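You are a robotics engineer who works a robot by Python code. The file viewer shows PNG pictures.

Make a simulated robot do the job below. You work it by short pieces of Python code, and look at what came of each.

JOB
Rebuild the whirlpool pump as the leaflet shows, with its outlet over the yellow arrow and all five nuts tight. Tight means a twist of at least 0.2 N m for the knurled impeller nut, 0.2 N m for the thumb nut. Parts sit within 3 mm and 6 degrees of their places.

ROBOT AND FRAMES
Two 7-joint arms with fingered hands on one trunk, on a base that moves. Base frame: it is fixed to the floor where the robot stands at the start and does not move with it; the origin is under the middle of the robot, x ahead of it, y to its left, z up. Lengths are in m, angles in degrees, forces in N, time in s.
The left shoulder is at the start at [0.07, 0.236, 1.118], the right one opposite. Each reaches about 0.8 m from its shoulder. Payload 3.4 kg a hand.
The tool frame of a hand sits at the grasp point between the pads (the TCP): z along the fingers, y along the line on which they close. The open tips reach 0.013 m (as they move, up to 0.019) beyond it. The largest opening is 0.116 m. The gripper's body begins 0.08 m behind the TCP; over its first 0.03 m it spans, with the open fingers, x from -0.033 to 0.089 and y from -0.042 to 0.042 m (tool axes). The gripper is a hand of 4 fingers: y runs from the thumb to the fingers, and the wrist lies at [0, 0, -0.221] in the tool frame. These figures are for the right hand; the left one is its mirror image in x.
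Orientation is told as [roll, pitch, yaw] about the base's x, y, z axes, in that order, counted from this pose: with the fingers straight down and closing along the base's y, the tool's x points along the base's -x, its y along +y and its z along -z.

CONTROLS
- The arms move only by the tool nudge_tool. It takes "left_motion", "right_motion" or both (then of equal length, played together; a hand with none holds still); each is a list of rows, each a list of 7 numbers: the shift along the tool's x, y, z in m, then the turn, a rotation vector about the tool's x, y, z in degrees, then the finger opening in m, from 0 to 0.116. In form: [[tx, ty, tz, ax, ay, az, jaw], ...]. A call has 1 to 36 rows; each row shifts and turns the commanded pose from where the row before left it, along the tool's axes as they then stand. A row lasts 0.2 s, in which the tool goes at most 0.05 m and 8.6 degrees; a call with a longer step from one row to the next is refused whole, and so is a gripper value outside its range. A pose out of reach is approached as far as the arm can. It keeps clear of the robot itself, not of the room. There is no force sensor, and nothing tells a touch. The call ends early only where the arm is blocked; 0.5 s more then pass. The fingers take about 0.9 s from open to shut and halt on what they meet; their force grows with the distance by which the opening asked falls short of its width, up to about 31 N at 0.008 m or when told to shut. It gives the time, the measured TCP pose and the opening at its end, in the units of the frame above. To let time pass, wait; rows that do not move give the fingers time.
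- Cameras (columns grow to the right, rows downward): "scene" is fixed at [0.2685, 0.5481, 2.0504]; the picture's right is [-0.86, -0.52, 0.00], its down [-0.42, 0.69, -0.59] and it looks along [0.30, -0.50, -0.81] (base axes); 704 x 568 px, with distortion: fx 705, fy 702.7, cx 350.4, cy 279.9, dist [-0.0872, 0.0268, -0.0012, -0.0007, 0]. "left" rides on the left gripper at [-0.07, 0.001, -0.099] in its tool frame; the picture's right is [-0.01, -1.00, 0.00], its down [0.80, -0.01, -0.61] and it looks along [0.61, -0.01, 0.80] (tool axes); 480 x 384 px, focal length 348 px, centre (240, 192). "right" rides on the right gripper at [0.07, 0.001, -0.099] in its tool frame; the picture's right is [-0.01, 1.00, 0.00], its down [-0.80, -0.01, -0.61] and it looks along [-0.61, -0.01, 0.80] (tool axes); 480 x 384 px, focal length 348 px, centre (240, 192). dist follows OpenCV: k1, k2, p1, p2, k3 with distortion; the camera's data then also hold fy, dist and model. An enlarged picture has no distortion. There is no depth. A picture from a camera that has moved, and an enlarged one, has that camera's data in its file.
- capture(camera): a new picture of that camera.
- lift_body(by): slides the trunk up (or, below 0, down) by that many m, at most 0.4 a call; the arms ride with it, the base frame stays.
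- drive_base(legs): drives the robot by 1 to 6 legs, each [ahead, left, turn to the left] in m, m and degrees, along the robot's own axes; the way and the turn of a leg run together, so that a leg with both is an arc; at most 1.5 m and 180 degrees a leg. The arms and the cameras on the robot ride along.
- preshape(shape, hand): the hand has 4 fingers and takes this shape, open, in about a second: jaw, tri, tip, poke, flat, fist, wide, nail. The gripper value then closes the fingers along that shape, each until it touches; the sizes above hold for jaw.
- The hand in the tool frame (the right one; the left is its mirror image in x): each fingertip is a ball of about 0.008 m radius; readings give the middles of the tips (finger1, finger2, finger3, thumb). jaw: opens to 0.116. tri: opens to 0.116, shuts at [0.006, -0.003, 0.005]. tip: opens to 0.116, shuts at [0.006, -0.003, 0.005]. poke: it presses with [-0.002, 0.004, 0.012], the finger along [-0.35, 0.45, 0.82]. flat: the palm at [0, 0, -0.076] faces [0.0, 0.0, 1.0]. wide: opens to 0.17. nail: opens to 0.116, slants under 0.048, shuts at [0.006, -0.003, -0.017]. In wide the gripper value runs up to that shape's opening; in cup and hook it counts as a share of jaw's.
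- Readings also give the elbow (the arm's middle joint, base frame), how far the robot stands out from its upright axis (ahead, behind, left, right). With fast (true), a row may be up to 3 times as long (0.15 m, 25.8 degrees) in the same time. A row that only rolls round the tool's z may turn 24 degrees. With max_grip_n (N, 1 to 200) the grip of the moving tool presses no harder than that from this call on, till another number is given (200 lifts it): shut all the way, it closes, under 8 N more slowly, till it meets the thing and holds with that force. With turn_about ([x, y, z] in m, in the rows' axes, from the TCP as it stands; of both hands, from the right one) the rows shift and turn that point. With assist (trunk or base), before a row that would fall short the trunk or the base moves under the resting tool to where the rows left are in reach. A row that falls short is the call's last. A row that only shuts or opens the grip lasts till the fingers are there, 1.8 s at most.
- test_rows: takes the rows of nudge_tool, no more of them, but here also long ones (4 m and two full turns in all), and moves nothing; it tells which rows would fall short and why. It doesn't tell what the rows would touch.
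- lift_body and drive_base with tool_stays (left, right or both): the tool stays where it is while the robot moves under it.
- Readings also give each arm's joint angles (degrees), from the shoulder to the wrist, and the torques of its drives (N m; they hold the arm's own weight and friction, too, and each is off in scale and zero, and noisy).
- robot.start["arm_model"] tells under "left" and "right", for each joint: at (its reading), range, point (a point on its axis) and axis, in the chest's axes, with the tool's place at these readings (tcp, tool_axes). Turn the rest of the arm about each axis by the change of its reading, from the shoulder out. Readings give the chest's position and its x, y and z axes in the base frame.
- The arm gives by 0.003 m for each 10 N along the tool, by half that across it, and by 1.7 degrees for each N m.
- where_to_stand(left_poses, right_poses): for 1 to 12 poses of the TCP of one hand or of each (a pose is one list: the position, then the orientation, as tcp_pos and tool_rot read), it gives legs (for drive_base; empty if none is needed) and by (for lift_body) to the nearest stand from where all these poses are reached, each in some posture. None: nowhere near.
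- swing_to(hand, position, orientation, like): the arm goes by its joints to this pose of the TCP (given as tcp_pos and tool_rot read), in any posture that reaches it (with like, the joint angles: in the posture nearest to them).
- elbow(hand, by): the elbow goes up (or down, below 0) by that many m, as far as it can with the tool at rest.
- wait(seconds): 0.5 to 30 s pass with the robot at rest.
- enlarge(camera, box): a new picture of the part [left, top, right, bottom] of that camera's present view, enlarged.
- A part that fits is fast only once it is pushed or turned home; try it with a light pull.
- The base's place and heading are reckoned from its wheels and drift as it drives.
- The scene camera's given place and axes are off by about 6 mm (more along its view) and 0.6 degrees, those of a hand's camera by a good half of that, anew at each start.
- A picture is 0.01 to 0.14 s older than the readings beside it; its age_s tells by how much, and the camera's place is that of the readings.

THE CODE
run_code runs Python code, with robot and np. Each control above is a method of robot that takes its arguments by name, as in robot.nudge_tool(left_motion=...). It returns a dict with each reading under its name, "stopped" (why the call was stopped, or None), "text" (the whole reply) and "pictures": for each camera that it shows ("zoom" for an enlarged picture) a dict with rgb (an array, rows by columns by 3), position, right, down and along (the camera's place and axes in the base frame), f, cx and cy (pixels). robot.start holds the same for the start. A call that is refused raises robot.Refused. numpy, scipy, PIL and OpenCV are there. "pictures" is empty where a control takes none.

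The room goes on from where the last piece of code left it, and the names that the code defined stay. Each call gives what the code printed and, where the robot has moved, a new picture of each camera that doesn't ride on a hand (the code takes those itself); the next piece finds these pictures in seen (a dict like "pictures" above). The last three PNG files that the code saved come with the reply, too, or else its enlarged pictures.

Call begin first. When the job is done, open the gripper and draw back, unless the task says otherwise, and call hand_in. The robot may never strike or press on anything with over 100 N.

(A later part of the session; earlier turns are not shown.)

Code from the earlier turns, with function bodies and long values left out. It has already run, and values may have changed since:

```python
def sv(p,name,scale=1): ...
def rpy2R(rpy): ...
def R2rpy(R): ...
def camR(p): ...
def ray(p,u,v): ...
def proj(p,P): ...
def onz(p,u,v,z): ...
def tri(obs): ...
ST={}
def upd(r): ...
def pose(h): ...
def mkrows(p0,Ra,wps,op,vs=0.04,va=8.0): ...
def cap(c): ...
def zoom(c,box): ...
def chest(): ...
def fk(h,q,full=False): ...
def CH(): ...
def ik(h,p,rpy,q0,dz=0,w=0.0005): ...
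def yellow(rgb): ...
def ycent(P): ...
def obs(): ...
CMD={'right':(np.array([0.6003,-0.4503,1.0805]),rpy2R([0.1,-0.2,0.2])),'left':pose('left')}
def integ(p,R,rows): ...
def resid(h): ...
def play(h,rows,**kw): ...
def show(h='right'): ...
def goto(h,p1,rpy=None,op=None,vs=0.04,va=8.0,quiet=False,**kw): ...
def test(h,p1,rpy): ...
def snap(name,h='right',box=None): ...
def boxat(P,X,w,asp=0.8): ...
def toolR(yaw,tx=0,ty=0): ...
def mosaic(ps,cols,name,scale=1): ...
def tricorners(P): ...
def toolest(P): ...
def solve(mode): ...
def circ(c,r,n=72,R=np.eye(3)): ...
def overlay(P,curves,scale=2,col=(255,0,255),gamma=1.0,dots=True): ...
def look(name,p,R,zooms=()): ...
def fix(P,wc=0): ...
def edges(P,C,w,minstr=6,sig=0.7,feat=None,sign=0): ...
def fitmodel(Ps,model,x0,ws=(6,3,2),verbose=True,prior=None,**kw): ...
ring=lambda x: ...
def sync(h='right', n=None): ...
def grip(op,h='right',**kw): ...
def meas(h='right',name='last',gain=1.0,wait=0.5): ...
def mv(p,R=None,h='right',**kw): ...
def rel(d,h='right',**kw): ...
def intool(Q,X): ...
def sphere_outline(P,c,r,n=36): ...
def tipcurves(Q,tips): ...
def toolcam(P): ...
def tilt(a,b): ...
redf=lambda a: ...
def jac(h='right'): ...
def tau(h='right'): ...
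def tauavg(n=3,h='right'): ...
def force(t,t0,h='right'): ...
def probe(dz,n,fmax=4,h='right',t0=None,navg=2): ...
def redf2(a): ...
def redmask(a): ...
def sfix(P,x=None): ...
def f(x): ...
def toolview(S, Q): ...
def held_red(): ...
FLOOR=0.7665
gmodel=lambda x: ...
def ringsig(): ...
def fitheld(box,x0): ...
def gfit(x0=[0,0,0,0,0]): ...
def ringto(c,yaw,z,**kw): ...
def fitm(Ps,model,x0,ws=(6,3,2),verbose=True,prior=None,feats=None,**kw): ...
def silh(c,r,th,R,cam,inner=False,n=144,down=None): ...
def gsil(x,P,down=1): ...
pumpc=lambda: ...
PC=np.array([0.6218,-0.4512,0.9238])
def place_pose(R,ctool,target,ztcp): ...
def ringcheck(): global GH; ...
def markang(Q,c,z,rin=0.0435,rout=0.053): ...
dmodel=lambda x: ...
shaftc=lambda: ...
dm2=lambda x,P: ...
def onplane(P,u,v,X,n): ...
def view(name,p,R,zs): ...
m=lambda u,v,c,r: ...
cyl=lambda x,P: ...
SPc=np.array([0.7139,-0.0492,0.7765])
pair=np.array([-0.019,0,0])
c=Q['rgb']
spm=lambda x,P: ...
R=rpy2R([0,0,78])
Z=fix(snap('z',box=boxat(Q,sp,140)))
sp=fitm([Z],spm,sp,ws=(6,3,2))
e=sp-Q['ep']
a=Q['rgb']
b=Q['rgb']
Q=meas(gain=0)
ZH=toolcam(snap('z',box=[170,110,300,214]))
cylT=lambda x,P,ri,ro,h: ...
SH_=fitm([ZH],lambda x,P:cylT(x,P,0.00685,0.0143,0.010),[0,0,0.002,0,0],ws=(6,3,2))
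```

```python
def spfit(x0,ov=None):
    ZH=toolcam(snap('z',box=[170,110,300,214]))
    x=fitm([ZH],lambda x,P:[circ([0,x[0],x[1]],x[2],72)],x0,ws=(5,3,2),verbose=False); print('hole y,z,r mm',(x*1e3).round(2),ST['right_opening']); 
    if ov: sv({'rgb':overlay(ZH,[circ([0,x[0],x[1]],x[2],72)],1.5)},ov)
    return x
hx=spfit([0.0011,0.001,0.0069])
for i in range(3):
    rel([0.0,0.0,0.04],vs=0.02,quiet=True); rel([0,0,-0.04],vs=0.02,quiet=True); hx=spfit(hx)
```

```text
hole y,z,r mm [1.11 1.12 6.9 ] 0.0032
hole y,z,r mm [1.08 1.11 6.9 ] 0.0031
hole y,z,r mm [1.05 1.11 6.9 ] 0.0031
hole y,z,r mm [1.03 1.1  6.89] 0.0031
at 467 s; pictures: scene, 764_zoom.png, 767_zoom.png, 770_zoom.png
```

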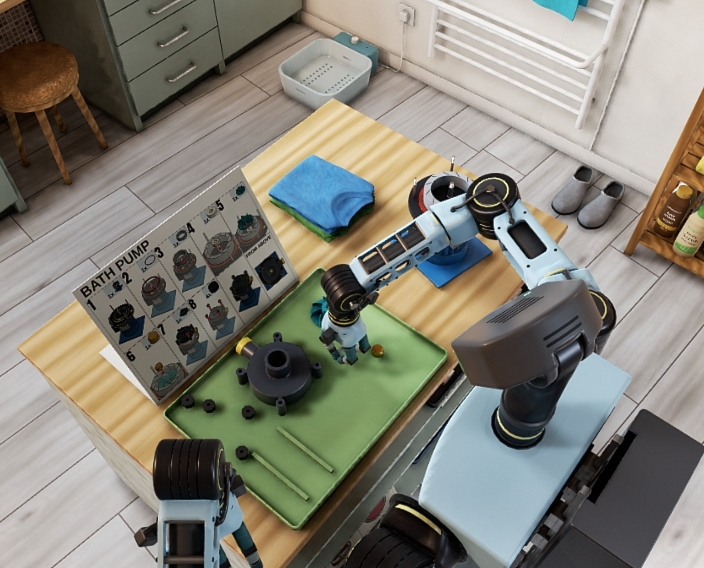

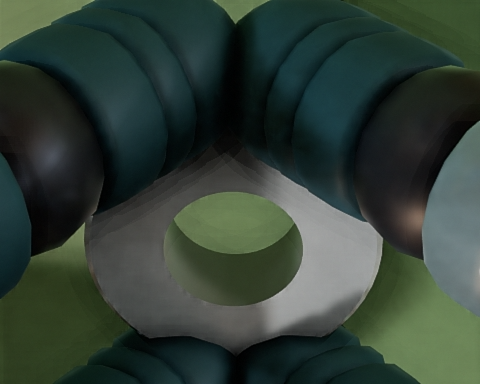

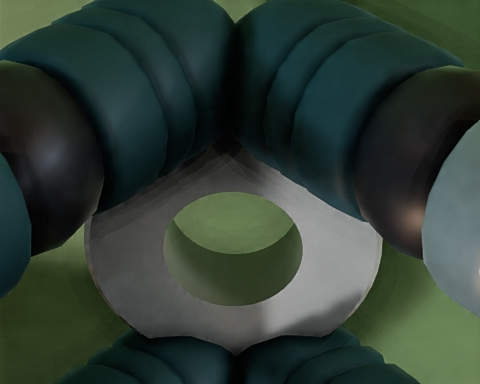

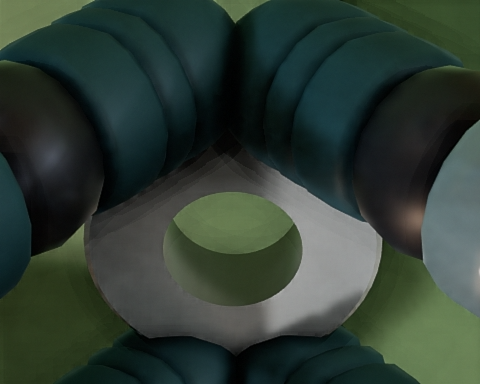

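```python
Rp=rpy2R([0,0,31]); ct=np.array([0,hx[0],0])
mv([0.64,-0.12,0.90],Rp,vs=0.025,va=6); mv([0.62,-0.22,1.02],Rp,vs=0.025)
mv(place_pose(Rp,ct,PC,1.02),Rp,vs=0.025); Q=meas()
mv(place_pose(Rp,ct,PC,1.0),Rp,vs=0.01); Q=meas(gain=0.6)
DIF=np.array([0.6216,-0.4505,0.9594])
difm=lambda x,P:[circ([x[0],x[1],0.9594],0.0554,144),circ([x[0],x[1],0.9594],0.0425,144)]
d=fitm([Q],difm,DIF[:2],ws=(4,2,1.5))
SZ=sfix(zoom('scene',[420,160,485,212])); ds=fitm([SZ],difm,DIF[:2],ws=(3,2,1.5))
c=Q['ep']+Q['eR']@np.array([0,hx[0],hx[1]]); print(c,c-PC)
sv({'rgb':overlay(Q,difm(d,Q),2)},'a.png'); sv({'rgb':overlay(SZ,[circ(c,0.0069,24),circ(c,0.0143,36)]+shaftc(),1.5)},'b.png')
```

```text
right cmd [ 0.6369 -0.1163  0.8984] [ 0.3 -0.2 31.1] res [ 2.  -2.6  2.9] [-0.3 -0.3 -0.1] op 0.0031 q [97.5, 49.7, -104.3, 111.5, -89.0, 80.0, 112.1] tau [11.44, -0.94, 5.7, -0.81, 0.02, 0.08, 0.05]
right cmd [ 0.6169 -0.2163  1.0184] [ 0.3 -0.2 31.1] res [ 2.5 -0.8  0.9] [-0.4 -0.  -0.1] op 0.0031 q [108.6, 65.8, -96.1, 111.2, -79.1, 97.4, 96.6] tau [10.15, -2.25, 5.48, -1.42, -0.06, 0.08, -0.02]
right cmd [ 0.6192 -0.4483  1.0184] [ 0.3 -0.2 31.1] res [ 2.9 -3.2  4.4] [-0.5  0.  -0.1] op 0.0031 q [105.8, 74.0, -94.4, 76.1, -88.6, 101.4, 52.9] tau [9.91, -2.61, 5.39, -0.06, -0.01, 0.04, 0.05]
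  actual [ 0.6224 -0.4514  1.0226] [-0.12  0.11 31.03] off [ 3.2 -3.1  4.3] [-0.48  0.04 -0.12]
right cmd [ 0.6191 -0.449   0.9957] [ 0.4 -0.3 31.1] res [ 2.3 -2.1  3.7] [-0.4 -0.3 -0.2] op 0.0031 q [103.1, 75.3, -95.1, 77.5, -88.4, 97.8, 53.1] tau [9.27, -2.17, 5.56, -0.2, 0.01, -0.08, -0.04]
  actual [ 0.6216 -0.4517  0.9993] [-0.09 -0.28 30.96] off [ 2.7 -2.9  3.8] [-0.44 -0.13 -0.14]
fit [ 0.6224 -0.4493] n 173 med 0.47
fit [ 0.6219 -0.4506] n 271 med 0.76
[ 0.621  -0.4508  0.9982] [-0.0008  0.0004  0.0744]
at 476 s; pictures: scene, a.png, b.png
```

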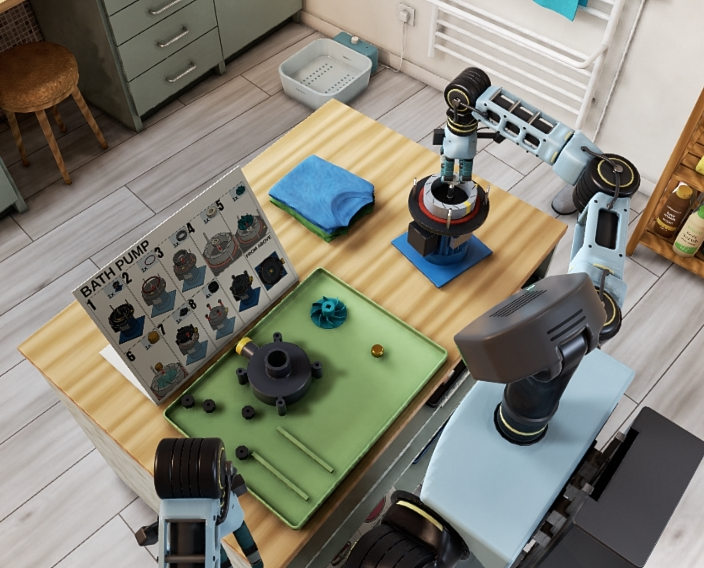

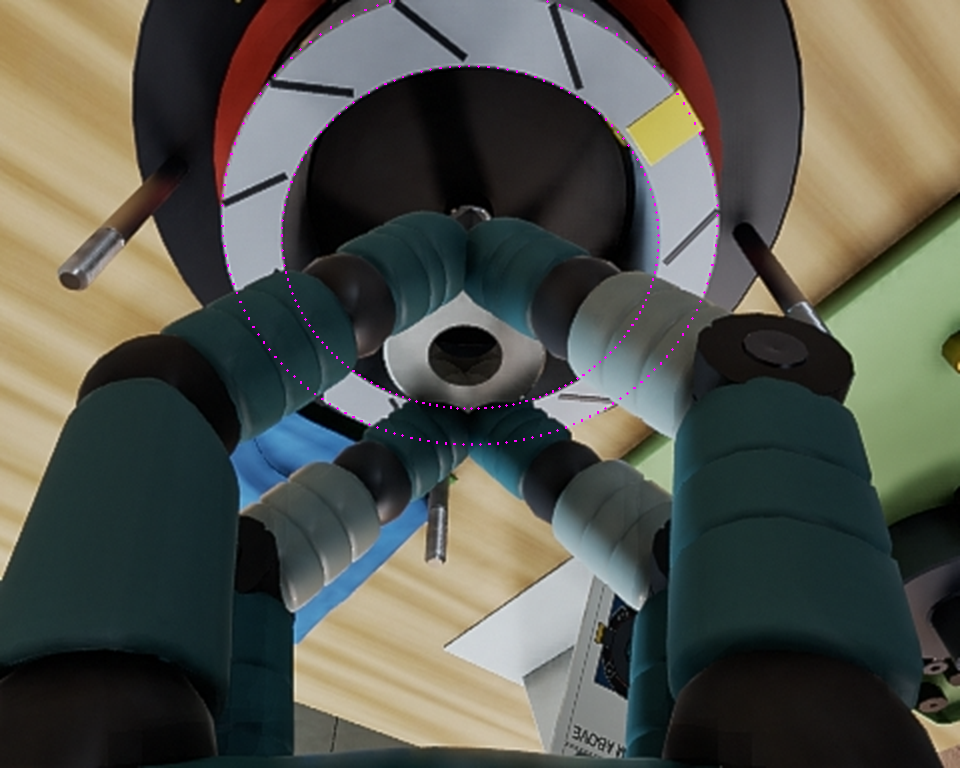

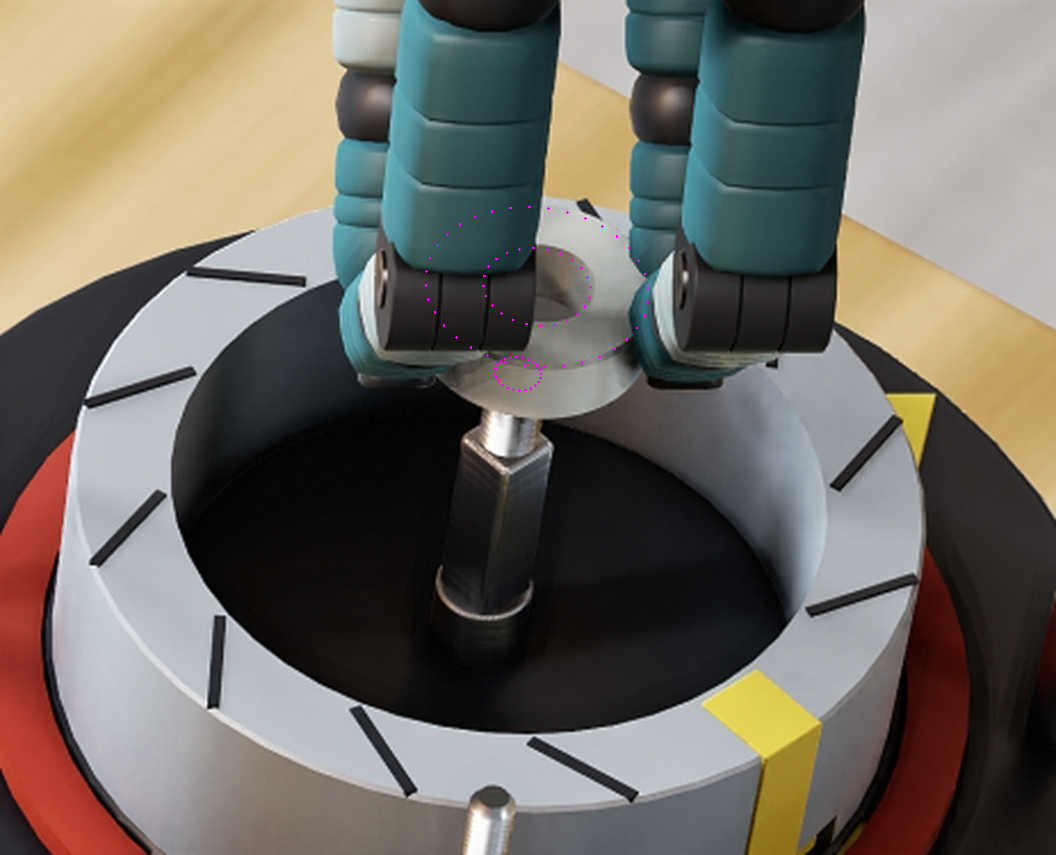

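```python
rel([0.0008,0.0,-0.005],vs=0.003); probe(0.003,4,fmax=2); Q=meas(gain=0.3)
Z=snap('z',box=[170,110,300,214]); ZH=toolcam(Z); hx=spfit(hx)
sv({'rgb':overlay(fix(Z),shaftc(),2)},'a.png')
```

```text
right cmd [ 0.6199 -0.449   0.9907] [ 0.4 -0.3 31.1] res [ 2.1 -3.   4.9] [-0.4 -0.3 -0.2] op 0.0031 q [102.5, 75.3, -95.2, 77.6, -88.3, 97.1, 53.2] tau [9.24, -1.83, 5.51, -0.2, -0.05, -0.08, 0.03]
z_nom 0.9916 dev [-0.4 -0.7 -0.7] F [-0.1  0.1  0.2] fz 0.1 t7 0.00 op 0.0031
z_nom 0.9886 dev [-1.8  0.8  0.5] F [-0.   0.2  0.2] fz 0.2 t7 0.01 op 0.0031
z_nom 0.9856 dev [-0.2  0.2  0.8] F [-0.1  0.1  0.3] fz 0.3 t7 0.01 op 0.0031
z_nom 0.9826 dev [0.3 0.5 1.9] F [-0.1  0.   0.3] fz 0.2 t7 0.00 op 0.0031
  actual [ 0.6227 -0.4511  0.9835] [-0.04 -0.27 30.96] off [ 2.7 -2.6  4.1] [-0.42 -0.15 -0.15]
hole y,z,r mm [0.88 0.9  6.86] 0.0031
at 483 s; pictures: scene, a.png
```

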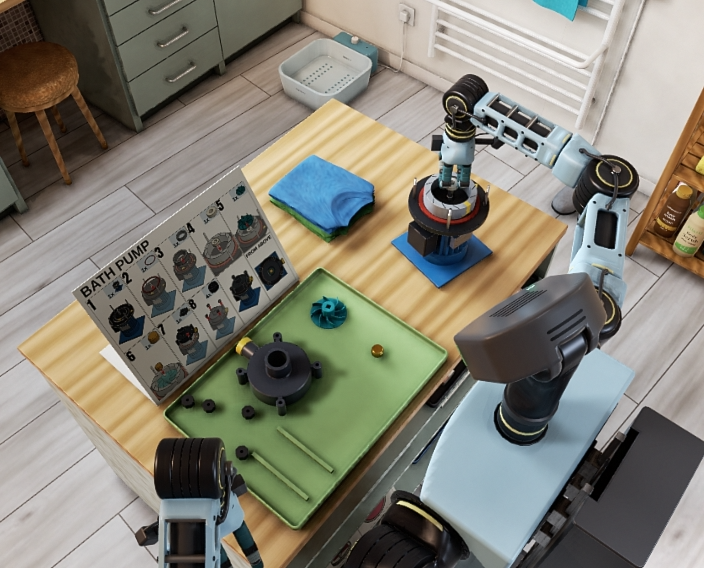

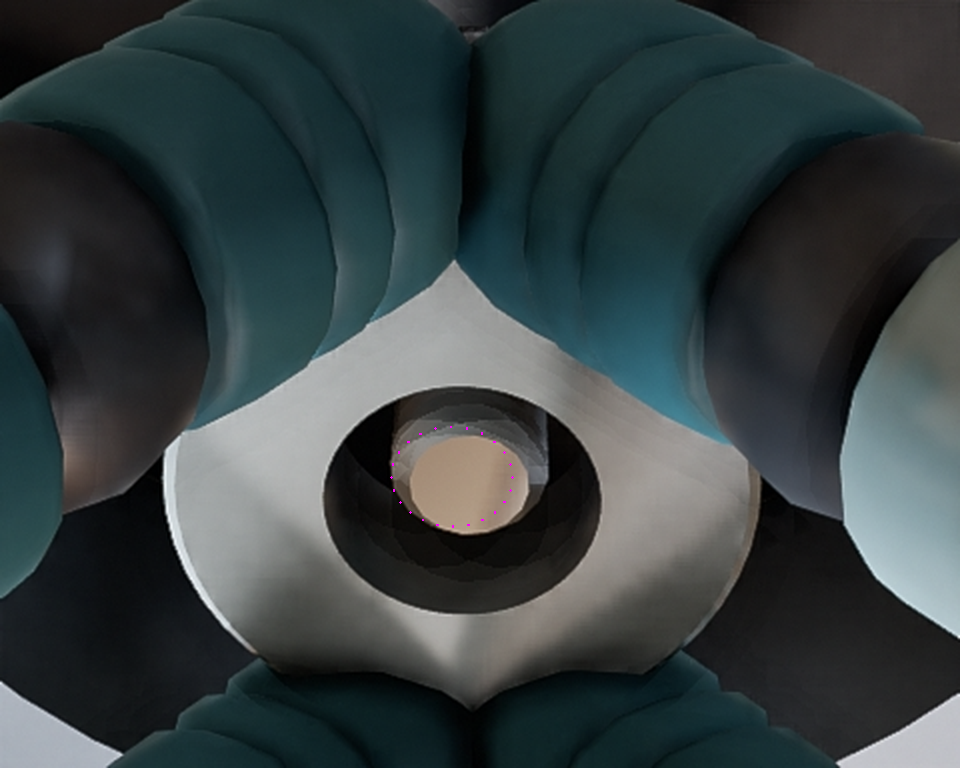

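```python
ty=CMD['right'][1][:,1]; rel(ty*0.0004,quiet=True)
probe(0.003,12,fmax=2.0); Q=meas(gain=0); sv(Q,'a.png',1.5); sv(sfix(zoom('scene',[420,165,485,217])),'b.png',1.3)
```

```text
z_nom 0.9798 dev [-0.6  0.2  0.5] F [-0.2 -0.1  0.3] fz 0.2 t7 0.00 op 0.0031
z_nom 0.9768 dev [-0.1  1.1  0.4] F [-0.3 -0.1  0.4] fz 0.2 t7 0.02 op 0.0031
z_nom 0.9738 dev [-0.3  0.3 -0.1] F [-0.   0.   0.5] fz 0.5 t7 -0.00 op 0.0031
z_nom 0.9708 dev [-1.4 -1.2  0.7] F [ 0.  -0.   0.3] fz 0.3 t7 -0.02 op 0.0031
z_nom 0.9678 dev [-0.4  0.7 -0.4] F [ 0.  -0.   0.2] fz 0.2 t7 0.00 op 0.0031
z_nom 0.9648 dev [-0.2 -0.2 -0.4] F [-0.   0.   0.2] fz 0.2 t7 0.00 op 0.0031
z_nom 0.9618 dev [ 0.3 -0.2  0.4] F [-0.1 -0.   0. ] fz -0.0 t7 0.01 op 0.0031
z_nom 0.9588 dev [-0.1 -0.3 -1.1] F [-0.1  0.1  0.6] fz 0.6 t7 -0.01 op 0.0031
z_nom 0.9558 dev [0.6 0.8 0.3] F [-0.5 -0.1  0.4] fz 0.1 t7 0.01 op 0.0031
z_nom 0.9528 dev [-1.   0.3 -0.1] F [-0.   0.   0.2] fz 0.1 t7 0.01 op 0.0031
z_nom 0.9498 dev [-0.6  1.8 -0.3] F [ 0.1  0.1 -0.2] fz -0.2 t7 0.01 op 0.0031
z_nom 0.9468 dev [ 0.5  0.9 -0.3] F [ 0.1 -0.1  0. ] fz 0.1 t7 0.01 op 0.0031
  actual [ 0.6226 -0.4507  0.9465] [-0.04 -0.29 30.96] off [ 2.7 -2.6  4.1] [-0.42 -0.15 -0.15]
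at 499 s; pictures: scene, a.png, b.png
```

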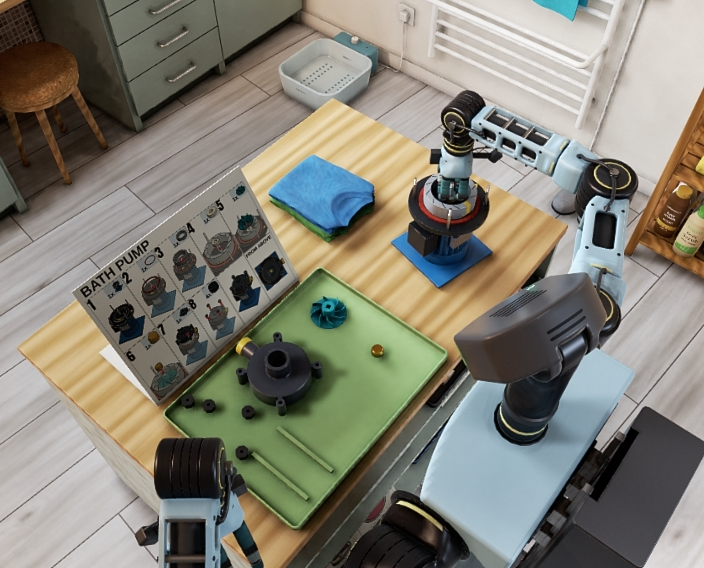

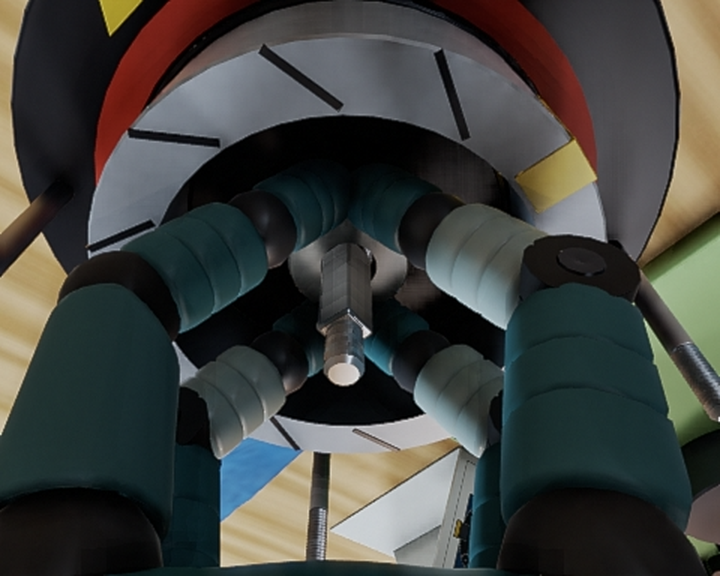

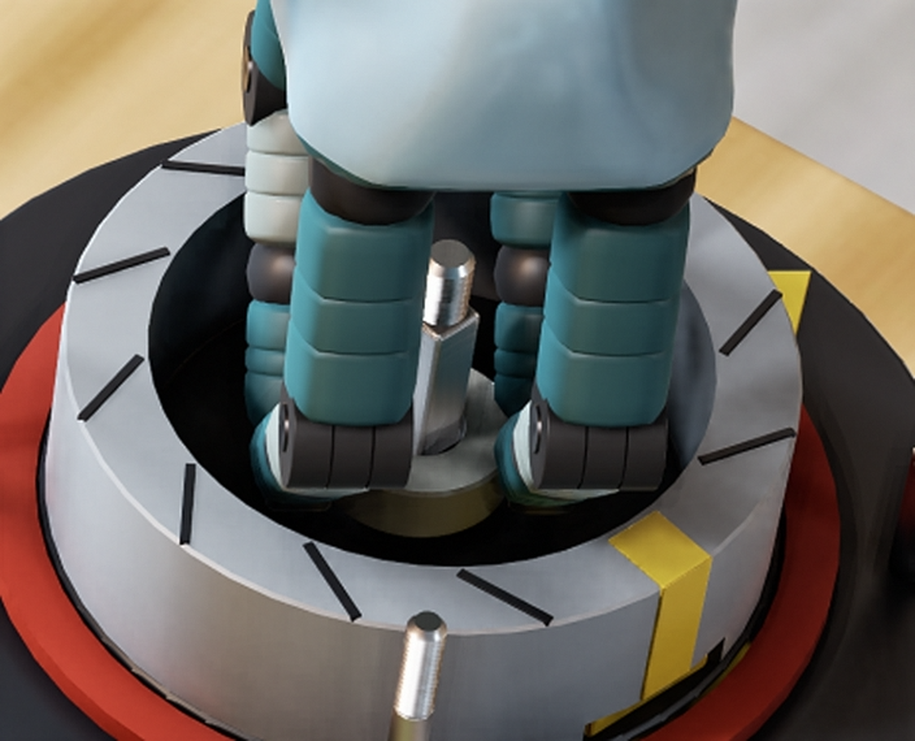

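```python
hit=probe(0.0015,5,fmax=1.5,navg=3)
rel([0,0,0.0015],quiet=True)
grip(0.011); rel([0,0,0.02],vs=0.005); grip(0.02); rel([0,0,0.05],vs=0.015); grip(0.06); Q=meas(gain=0.5)
Z=fix(snap('z',box=boxat(Q,np.array([PC[0],PC[1],0.955]),120))); SZ=sfix(zoom('scene',[420,170,485,222]))
x=fitm([Z,SZ],lambda x,P:[circ(x[:3],0.0143,72)],[PC[0],PC[1],0.9405],ws=(5,3,2))
sv(Z,'a.png',1.8); sv(SZ,'b.png',1.3)
```

```text
z_nom 0.9453 dev [-0.8  0.2 -1.4] F [0.1 0.3 0.2] fz 0.2 t7 -0.02 op 0.0031
z_nom 0.9438 dev [-0.1  0.6  0.7] F [-0.1  0.1  0.3] fz 0.3 t7 0.00 op 0.0031
z_nom 0.9423 dev [-0.1  1.3  1.4] F [-0.9 -0.9  3.5] fz 2.9 t7 0.02 op 0.0029
op 0.0124 tips [[0.0189, 0.015, 0.0053], [-0.0193, 0.0149, 0.0048], [-0.0192, -0.0137, 0.0048], [0.0181, -0.015, 0.0047]]
right cmd [ 0.6197 -0.4486  0.9597] [ 0.4 -0.3 31.1] res [ 2.9 -2.6  3.5] [-0.4 -0.1 -0.2] op 0.0104 q [98.3, 76.0, -95.3, 78.6, -88.5, 92.9, 53.5] tau [9.82, -2.02, 5.56, -0.63, -0.06, 0.09, -0.01]
op 0.0186 tips [[0.0192, 0.0183, 0.0051], [-0.0183, 0.0168, 0.0053], [-0.019, -0.0179, 0.0046], [0.0173, -0.0182, 0.0052]]
right cmd [ 0.6197 -0.4486  1.0097] [ 0.4 -0.3 31.1] res [ 3.3 -1.1  4.8] [-0.3 -0.2 -0.2] op 0.0191 q [102.5, 74.4, -91.9, 76.6, -89.0, 100.3, 53.2] tau [10.18, -2.81, 5.48, -0.47, -0.11, 0.08, -0.01]
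op 0.0596 tips [[0.019, 0.037, 0.0047], [-0.0187, 0.0378, 0.0046], [-0.0188, -0.0368, 0.0056], [0.0178, -0.0385, 0.0054]]
  actual [ 0.624  -0.4499  1.0135] [ 0.05 -0.15 30.96] off [ 3.5 -2.   3.9] [-0.4  -0.1  -0.15]
fit [ 0.6216 -0.4507  0.9408] n 76 med 0.73
at 512 s; pictures: scene, a.png, b.png
```

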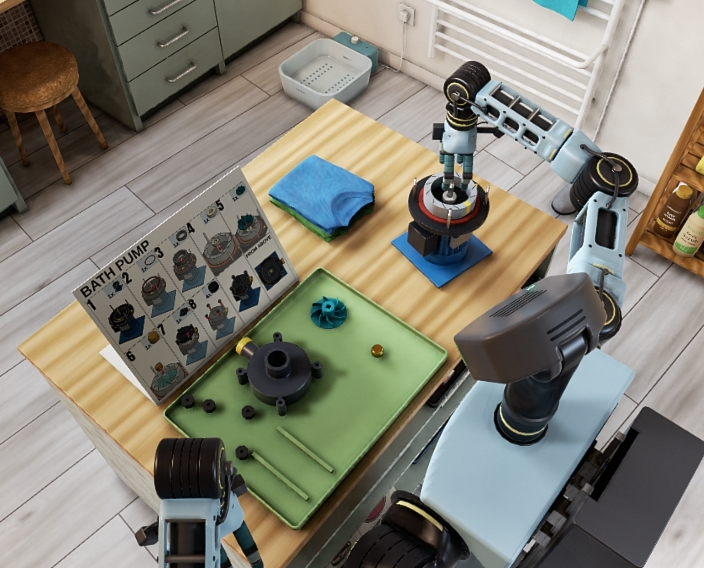

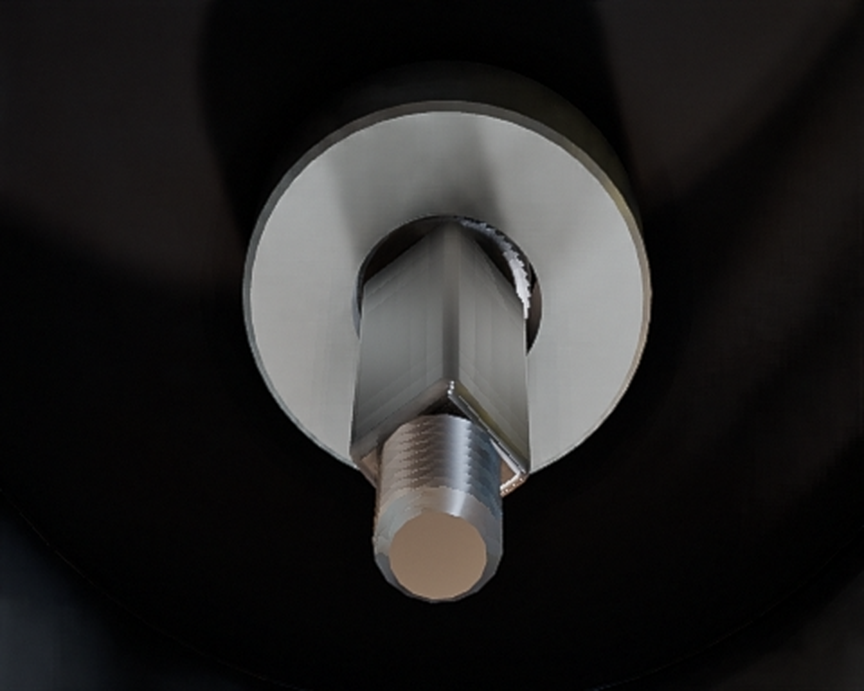

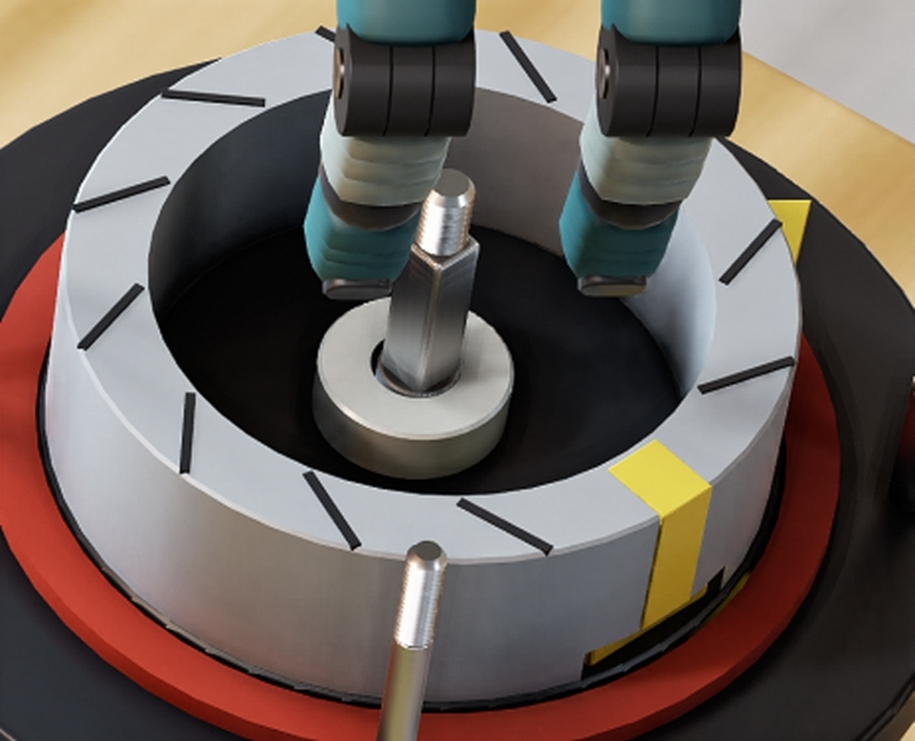

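```python
c0=onz(Z,438/1.8,556/1.8,0.9814); print(c0)
for u,v in [(452,383),(351,460),(529,477)]:
    p=onz(Z,u/1.8,v/1.8,0.968); d=p-c0; print(p,np.hypot(*d[:2]),np.degrees(np.arctan2(d[1],d[0])))
a_,b_=onz(Z,351/1.8,460/1.8,0.968),onz(Z,529/1.8,477/1.8,0.968); print('diag',np.degrees(np.arctan2(*(b_-a_)[1::-1])),np.linalg.norm(b_-a_))
grip(0.07); mv([0.63,-0.25,1.03],[0,0,60]); 
IMc=np.array([0.748,-0.156,0.795])
A=view('u1',[0.745,-0.165,0.86],toolR(80),[(IMc,110)])
B=view('u2',[0.74,-0.158,0.86],toolR(10),[(IMc,110)])
C=view('u3',[0.745,-0.16,0.86],toolR(150),[(IMc,110)])
mosaic([A[0],B[0],C[0],A[1],B[1],C[1]],3,'a.png',1.1); print(ST['right_elbow'])
```

```text
[ 0.6232 -0.4497  0.9814]
[ 0.6183 -0.4515  0.968 ] 0.005184725912612111 -158.98089743596384
[ 0.6262 -0.4546  0.968 ] 0.005777724429434798 -57.97058152786705
[ 0.6215 -0.4439  0.968 ] 0.005943727848473301 106.03765785295246
diag 113.9195568740201 0.011607520143285746
op 0.0702 tips [[0.0192, 0.0428, 0.0051], [-0.0188, 0.0424, 0.0056], [-0.02, -0.0434, 0.0045], [0.0175, -0.0424, 0.0049]]
right cmd [ 0.6265 -0.248   1.0261] [ 0.3 -0.3 60.2] res [ 3.6 -0.2  2.8] [-0.7  0.  -0.3] op 0.0702 q [103.4, 66.4, -89.6, 105.3, -81.5, 100.9, 61.7] tau [10.43, -1.61, 5.89, -1.28, -0.14, 0.05, 0.0]
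  actual [ 0.745  -0.1668  0.8627] [ 0.07 -0.02 79.91] off [ 3.5 -3.2  5.8] [-0.38 -0.06 -0.22]
  actual [ 0.7386 -0.1585  0.8566] [ 0.03  0.3  10.41] off [ 2.5 -3.5  3.4] [-0.39  0.15  0.06]
  actual [ 0.7454 -0.1598  0.8578] [  0.03   0.03 149.79] off [ 2.8 -3.4  1.9] [-0.42  0.14 -0.08]
[0.4785, -0.2998, 1.1366]
at 525 s; pictures: scene, a.png
```

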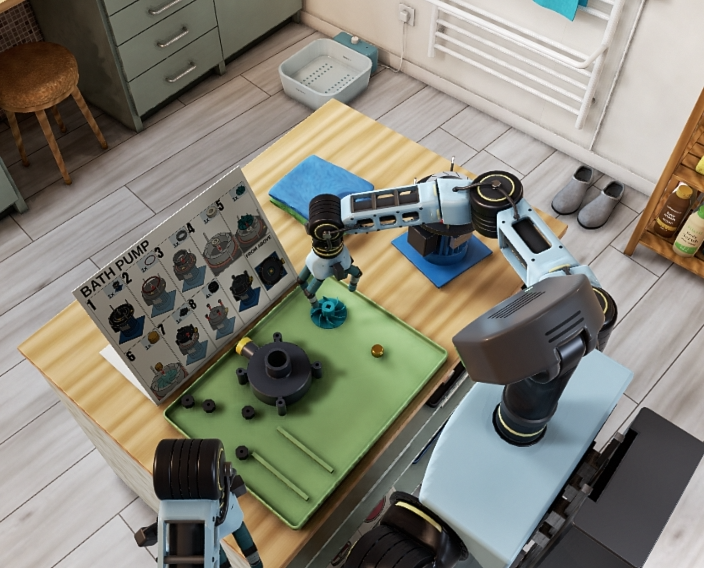

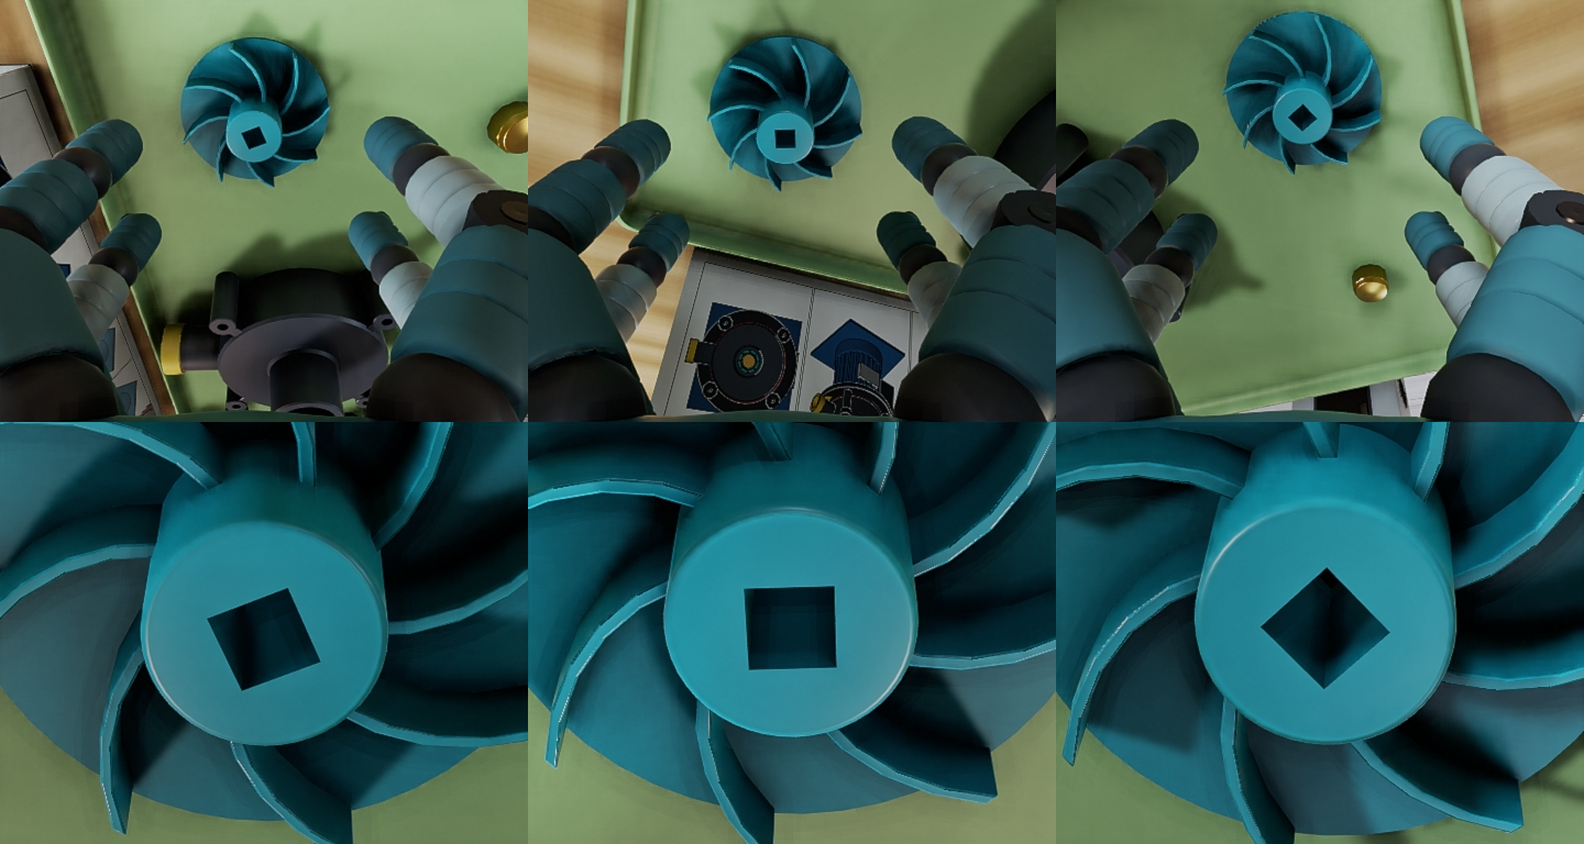

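```python
cs={0:[(207,618),(289,588),(320,661),(243,690)],1:[(744,589),(834,586),(837,667),(749,670)],2:[(1261,626),(1327,567),(1390,633),(1324,689)]}
ZS=[A[1],B[1],C[1]]
cen=[np.mean([m(u,v,i,1) for u,v in cs[i]],0) for i in range(3)]
X,e=tri([(ZS[i],*cen[i]) for i in range(3)]); print(X,e)
for i in range(3):
    p=np.array([onz(ZS[i],*m(u,v,i,1),X[2]) for u,v in cs[i]]); c=p.mean(0); d=p-c
    z=(d[:,0]+1j*d[:,1]); print(c,'side',np.abs(z).mean()*2**.5,'corner dir',np.degrees(np.angle((z**4).sum()))/4%90)
    fitm([ZS[i]],lambda x,P:[circ([x[0],x[1],X[2]-0.0005],x[2],72)],[c[0],c[1],0.0135],ws=(5,3,2))
fitm([A[0],B[0],C[0]],lambda x,P:[circ([x[0],x[1],FLOOR+0.002],x[2],72)],[X[0],X[1],0.04],ws=(5,3,2))
print('blade tip',tri([(B[1],*m(996,797,1,1)),(A[1],*m(123,832,0,1))]))
IMc=X.copy()
```

```text
[ 0.7478 -0.1561  0.7947] [0.0008, 0.0004, 0.0007]
[ 0.7481 -0.1551  0.7947] side 0.009666927006488378 corner dir 55.98014828340558
fit [ 0.7482 -0.155   0.0139] n 65 med 0.25
[ 0.7475 -0.1562  0.7947] side 0.009653092228451936 corner dir 56.48110657145548
fit [ 0.7477 -0.1562  0.0137] n 61 med 0.27
[ 0.748  -0.1567  0.7947] side 0.009634277457050127 corner dir 55.73179506000266
fit [ 0.7479 -0.1567  0.0138] n 55 med 0.27
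fit [ 0.7479 -0.1561  0.0398] n 180 med 0.48
blade tip (array([ 0.773 , -0.1259,  0.7817]), [0.0005, 0.0005])
at 525 s; pictures: none, as the robot has not moved
```

```python
grip(0.024); R=rpy2R([0,0,63.7])
mv([IMc[0],IMc[1],0.83],R,vs=0.015); Q=meas(gain=0.7)
mv([IMc[0],IMc[1],0.807],R,vs=0.01); Q=meas(gain=0.5)
def sq(c,side,ang,R=np.eye(3),n=10):
    cn=[np.array([np.cos(ang+k*np.pi/2),np.sin(ang+k*np.pi/2),0])*side/2**.5 for k in range(5)]
    return np.array(c)+np.array([cn[k]+(cn[k+1]-cn[k])*t for k in range(4) for t in np.linspace(0.12,0.88,n)])@R.T
Z=fix(snap('z',box=boxat(Q,IMc,130)))
im=fitm([Z],lambda x,P:[sq([x[0],x[1],0.7947],x[3],x[2])],[IMc[0],IMc[1],np.radians(56),0.00965],ws=(6,3,2)); e=np.r_[im[:2],0]-Q['ep']; print(e,np.degrees(im[2]))
rel([e[0],e[1],-0.008],vs=0.004,quiet=True)
probe(0.001,7,fmax=1.5,navg=2); Q=meas(gain=0); sv(Q,'a.png',1.5)
```

```text
op 0.0244 tips [[0.0193, 0.0198, 0.0038], [-0.0185, 0.0201, 0.0038], [-0.0189, -0.0188, 0.0038], [0.019, -0.019, 0.0045]]
right cmd [ 0.7451 -0.1526  0.8281] [ 0.1 -0.4 63.8] res [ 3.5 -3.   1.5] [-0.3  0.3 -0.1] op 0.0244 q [83.1, 34.9, -98.4, 74.6, -92.2, 76.5, 58.6] tau [14.5, 0.6, 5.48, -0.42, -0.05, 0.04, -0.04]
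  actual [ 0.7487 -0.1554  0.8287] [ 0.24  0.01 63.72] off [ 3.4 -2.9  1. ] [-0.35  0.3  -0.07]
right cmd [ 0.7445 -0.1531  0.806 ] [-0.1 -0.4 63.8] res [ 1.3 -3.2  2. ] [-0.4 -0.1 -0.1] op 0.0244 q [80.8, 34.5, -99.2, 73.9, -93.8, 73.7, 58.7] tau [14.18, 0.77, 5.13, 0.1, -0.1, -0.07, 0.08]
  actual [ 0.746  -0.1564  0.8075] [-0.41 -0.14 63.75] off [ 2.4 -3.1  1.2] [-0.38  0.08 -0.04]
fit [ 0.7474 -0.156   0.9813  0.0096] n 40 med 0.05
[ 0.0015  0.0005 -0.8075] 56.22221297696127
z_nom 0.7982 dev [ 0.8 -1.4 -1.4] F [-0.3 -0.1  0.7] fz 0.4 t7 -0.01 op 0.0244
z_nom 0.7972 dev [ 0.   0.7 -0.1] F [-0.2 -0.2  0.3] fz 0.1 t7 -0.01 op 0.0244
z_nom 0.7962 dev [0.2 0.6 0.4] F [-0.1 -0.2  0.1] fz 0.0 t7 -0.00 op 0.0244
z_nom 0.7952 dev [ 0.4 -0.5  0.9] F [-0.1 -0.1  0.6] fz 0.5 t7 0.02 op 0.0244
z_nom 0.7942 dev [ 1.4 -0.2  1.5] F [ 0.  -0.   0.4] fz 0.4 t7 0.00 op 0.0244
z_nom 0.7932 dev [ 1.4 -0.5  0.9] F [-0.1  0.   0.8] fz 0.7 t7 0.02 op 0.0244
z_nom 0.7922 dev [ 0.7 -0.7  1.7] F [0.5 0.3 2.2] fz 2.7 t7 -0.03 op 0.0251
  actual [ 0.7488 -0.1561  0.7938] [-0.31 -0.21 63.68] off [ 2.4 -3.1  1.2] [-0.38  0.08 -0.04]
at 541 s; pictures: scene, a.png
```

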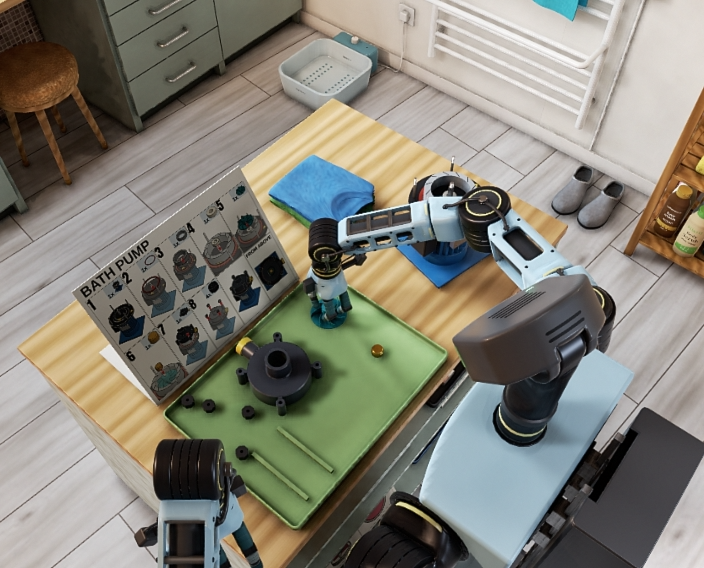

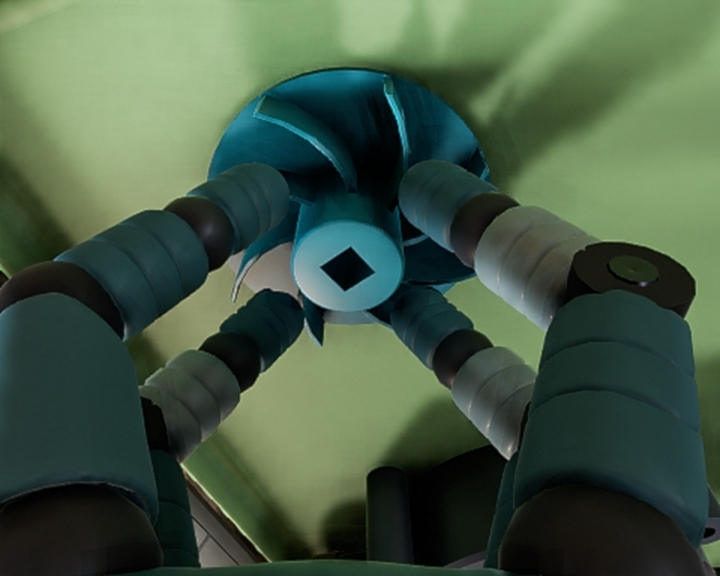

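```python
rel([-0.0006,0.0002,0.0014],quiet=True); grip(0.012); grip(0.0,max_grip_n=10)
rel([0,0,0.012],vs=0.004,quiet=True)
def impfit(x0,ov=None):
    ZH=toolcam(snap('z',box=[170,110,300,214]))
    x=fitm([ZH],lambda x,P:[sq([0,x[0],x[1]],x[3],x[2])],x0,ws=(5,3,2),verbose=False); print('hole y,z',(x[:2]*1e3).round(2),'ang',np.degrees(x[2]).round(1),'side',(x[3]*1e3).round(2),ST['right_opening'])
    if ov: sv({'rgb':overlay(ZH,[sq([0,x[0],x[1]],x[3],x[2])],1.5)},ov)
    return x
ix=impfit([0.0005,0,np.radians(7.5),0.00965])
for i in range(2):
    rel([0.0,0.0,0.04],vs=0.02,quiet=True); rel([0,0,-0.04],vs=0.02,quiet=True); ix=impfit(ix,'b.png')
Q=meas(gain=0.3); TQ=toolcam(Q)
dk=fitm([TQ],lambda x,P:[circ([x[0],x[1],ix[1]+0.0265],0.0398,144)],[0,ix[0]],ws=(4,2,1.5))
sv({'rgb':overlay(TQ,[circ([dk[0],dk[1],ix[1]+0.0265],0.0398,144)],2)},'a.png')
```

```text
op 0.0091 tips [[0.0189, 0.008, 0.0029], [-0.0185, 0.0081, 0.0033], [-0.0196, -0.0076, 0.0034], [0.0184, -0.0097, 0.0033]]
op 0.0069 tips [[0.019, 0.0062, 0.0018], [-0.0188, 0.0074, 0.0022], [-0.0188, -0.006, 0.0032], [0.0192, -0.0072, 0.0017]]
hole y,z [-0.35 -1.06] ang -12.0 side 10.22 0.0057
hole y,z [-0.14 -1.24] ang -12.2 side 9.59 0.0057
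hole y,z [-0.17 -1.23] ang -12.2 side 9.6 0.0059
  actual [ 0.7486 -0.1567  0.8053] [-0.2   0.11 63.69] off [ 2.7 -3.5  1.1] [-0.43  0.11 -0.06]
fit [-0.0003  0.0004] n 77 med 0.38
at 550 s; pictures: scene, b.png, a.png
```

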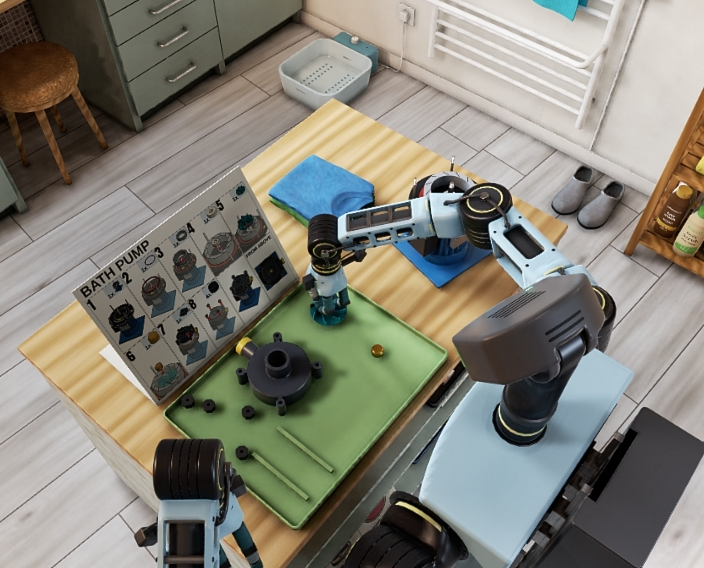

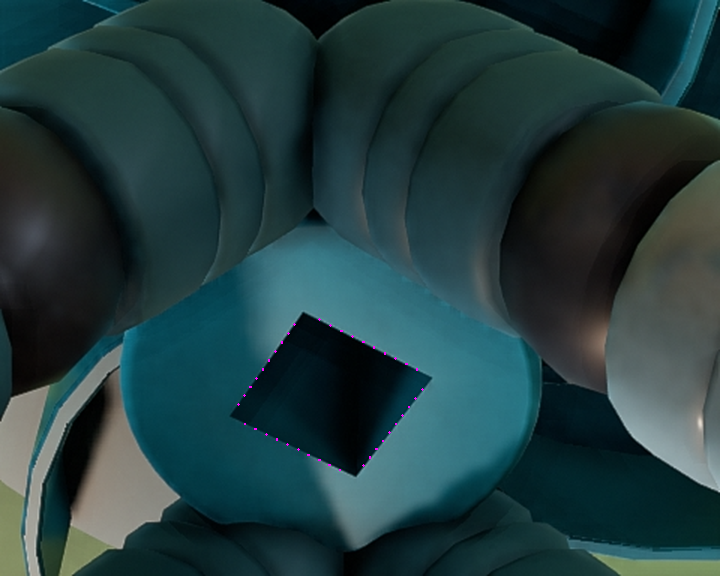

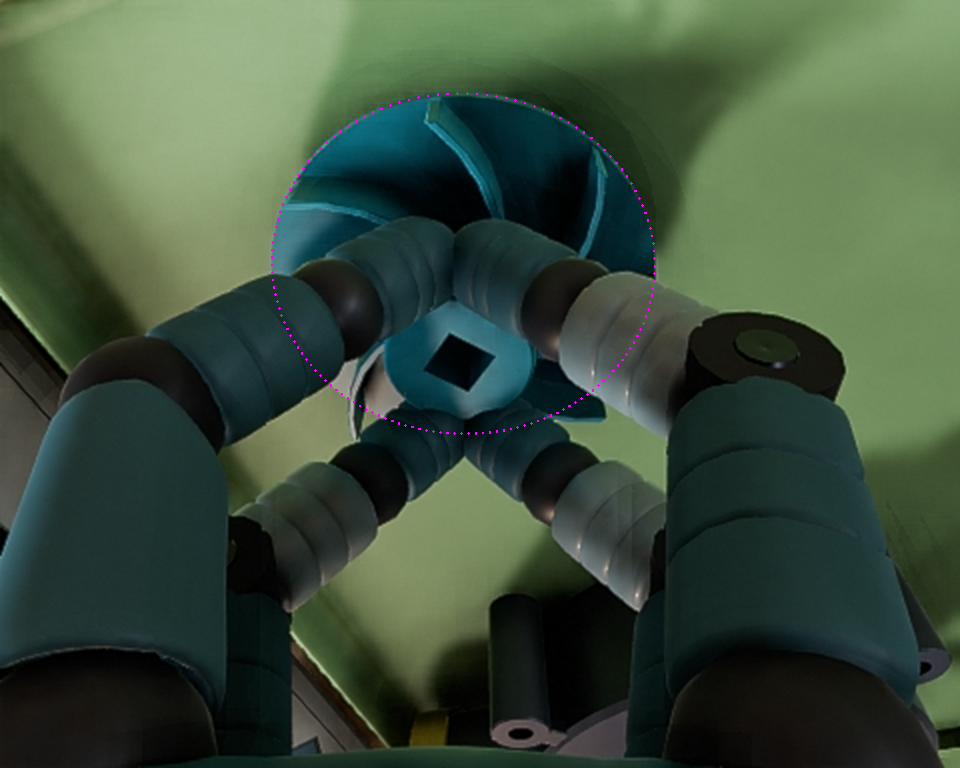

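```python
Rp=rpy2R([0,0,11.1]); ct=np.array([-0.0002,0.0003,0])
rel([0,0,0.06],vs=0.02,quiet=True); mv([0.66,-0.18,0.92],Rp,vs=0.025,va=6); mv([0.62,-0.24,1.035],Rp,vs=0.025)
mv(place_pose(Rp,ct,PC,1.035),Rp,vs=0.025); Q=meas(); ix=impfit(ix)
mv(place_pose(Rp,ct,PC,1.013),Rp,vs=0.008); Q=meas(gain=0.6)
def impcheck():
    Q=meas(gain=0.2); TQ=toolcam(Q); zt=ix[1]+0.0265
    tealf=lambda a:a[...,2]-a[...,0]
    dk=fitm([TQ],lambda x,P:[circ([x[0],x[1],zt],0.0398,144)],[0,0],ws=(4,2,1.5),verbose=False,feat=tealf); cb=Q['ep']+Q['eR']@np.r_[dk,zt]
    gq=fitm([Q],lambda x,P:[silh(np.array([x[0],x[1],0.9272]),0.0660,0.0034,np.eye(3),P['position'],down=np.array([0,0,-1.]))],PC[:2],ws=(3,2,1.5),feat=redf,verbose=False)
    dq=fitm([Q],difm,DIF[:2],ws=(4,2,1.5),verbose=False)
    SZ=sfix(zoom('scene',[415,152,490,212])); ds=fitm([SZ],lambda x,P:[circ([x[0],x[1],cb[2]],x[2],144)],[*cb[:2],0.0398],ws=(3,2,1.5),feat=tealf,verbose=False)
    print('disc in tool',dk,'hand: disc',cb,'gasket',gq,'diffuser',dq,'| scene: disc',ds)
    sv({'rgb':overlay(Q,[circ(cb,0.0398,144)]+difm(dq,Q),2)},'a.png'); sv({'rgb':overlay(SZ,[circ([ds[0],ds[1],cb[2]],ds[2],144)],1.5)},'b.png')
impcheck()
```

```text
right cmd [ 0.6573 -0.1765  0.9189] [ 0.4 -0.2 11.2] res [ 1.4 -3.4  1.2] [-0.5  0.2 -0.4] op 0.0059 q [91.6, 55.8, -95.2, 105.1, -90.2, 86.0, 120.4] tau [11.11, -0.52, 6.01, -0.5, 0.02, 0.06, 0.05]
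right cmd [ 0.6173 -0.2365  1.0339] [ 0.4 -0.2 11.2] res [ 1.3 -3.1  2.1] [-0.3  0.3 -0.4] op 0.0058 q [101.9, 67.9, -86.4, 109.2, -80.7, 102.2, 113.5] tau [10.5, -1.79, 5.6, -1.12, 0.03, 0.07, -0.01]
right cmd [ 0.619  -0.4481  1.0339] [ 0.4 -0.2 11.2] res [ 0.3 -1.9  4.9] [-0.5  0.2 -0.3] op 0.0058 q [101.3, 73.9, -86.6, 76.1, -90.5, 104.6, 73.3] tau [9.52, -2.72, 5.47, -0.54, -0.04, 0.06, -0.02]
  actual [ 0.6202 -0.4503  1.0387] [-0.1   0.09 10.89] off [ 1.2 -2.2  4.8] [-0.54  0.18 -0.27]
hole y,z [-0.28 -1.29] ang -12.6 side 9.59 0.0058
right cmd [ 0.6204 -0.4493  1.0082] [ 0.5 -0.3 11.4] res [ 1.7 -1.8  4.3] [-0.4  0.1 -0.1] op 0.0058 q [100.5, 74.5, -88.5, 76.5, -89.8, 101.7, 72.6] tau [9.27, -1.66, 5.5, 0.02, 0.01, -0.06, 0.03]
  actual [ 0.6216 -0.4511  1.0123] [ 0.11 -0.15 11.34] off [ 1.2 -2.   4.4] [-0.46  0.1  -0.12]
  actual [ 0.6216 -0.4512  1.0124] [ 0.11 -0.16 11.34] off [ 1.2 -2.   4.3] [-0.45  0.09 -0.1 ]
disc in tool [0.     0.0001] hand: disc [ 0.6216 -0.4511  0.9872] gasket [ 0.6225 -0.4505] diffuser [ 0.6217 -0.4497] | scene: disc [ 0.6219 -0.4518  0.0404]
at 561 s; pictures: scene, a.png, b.png
```

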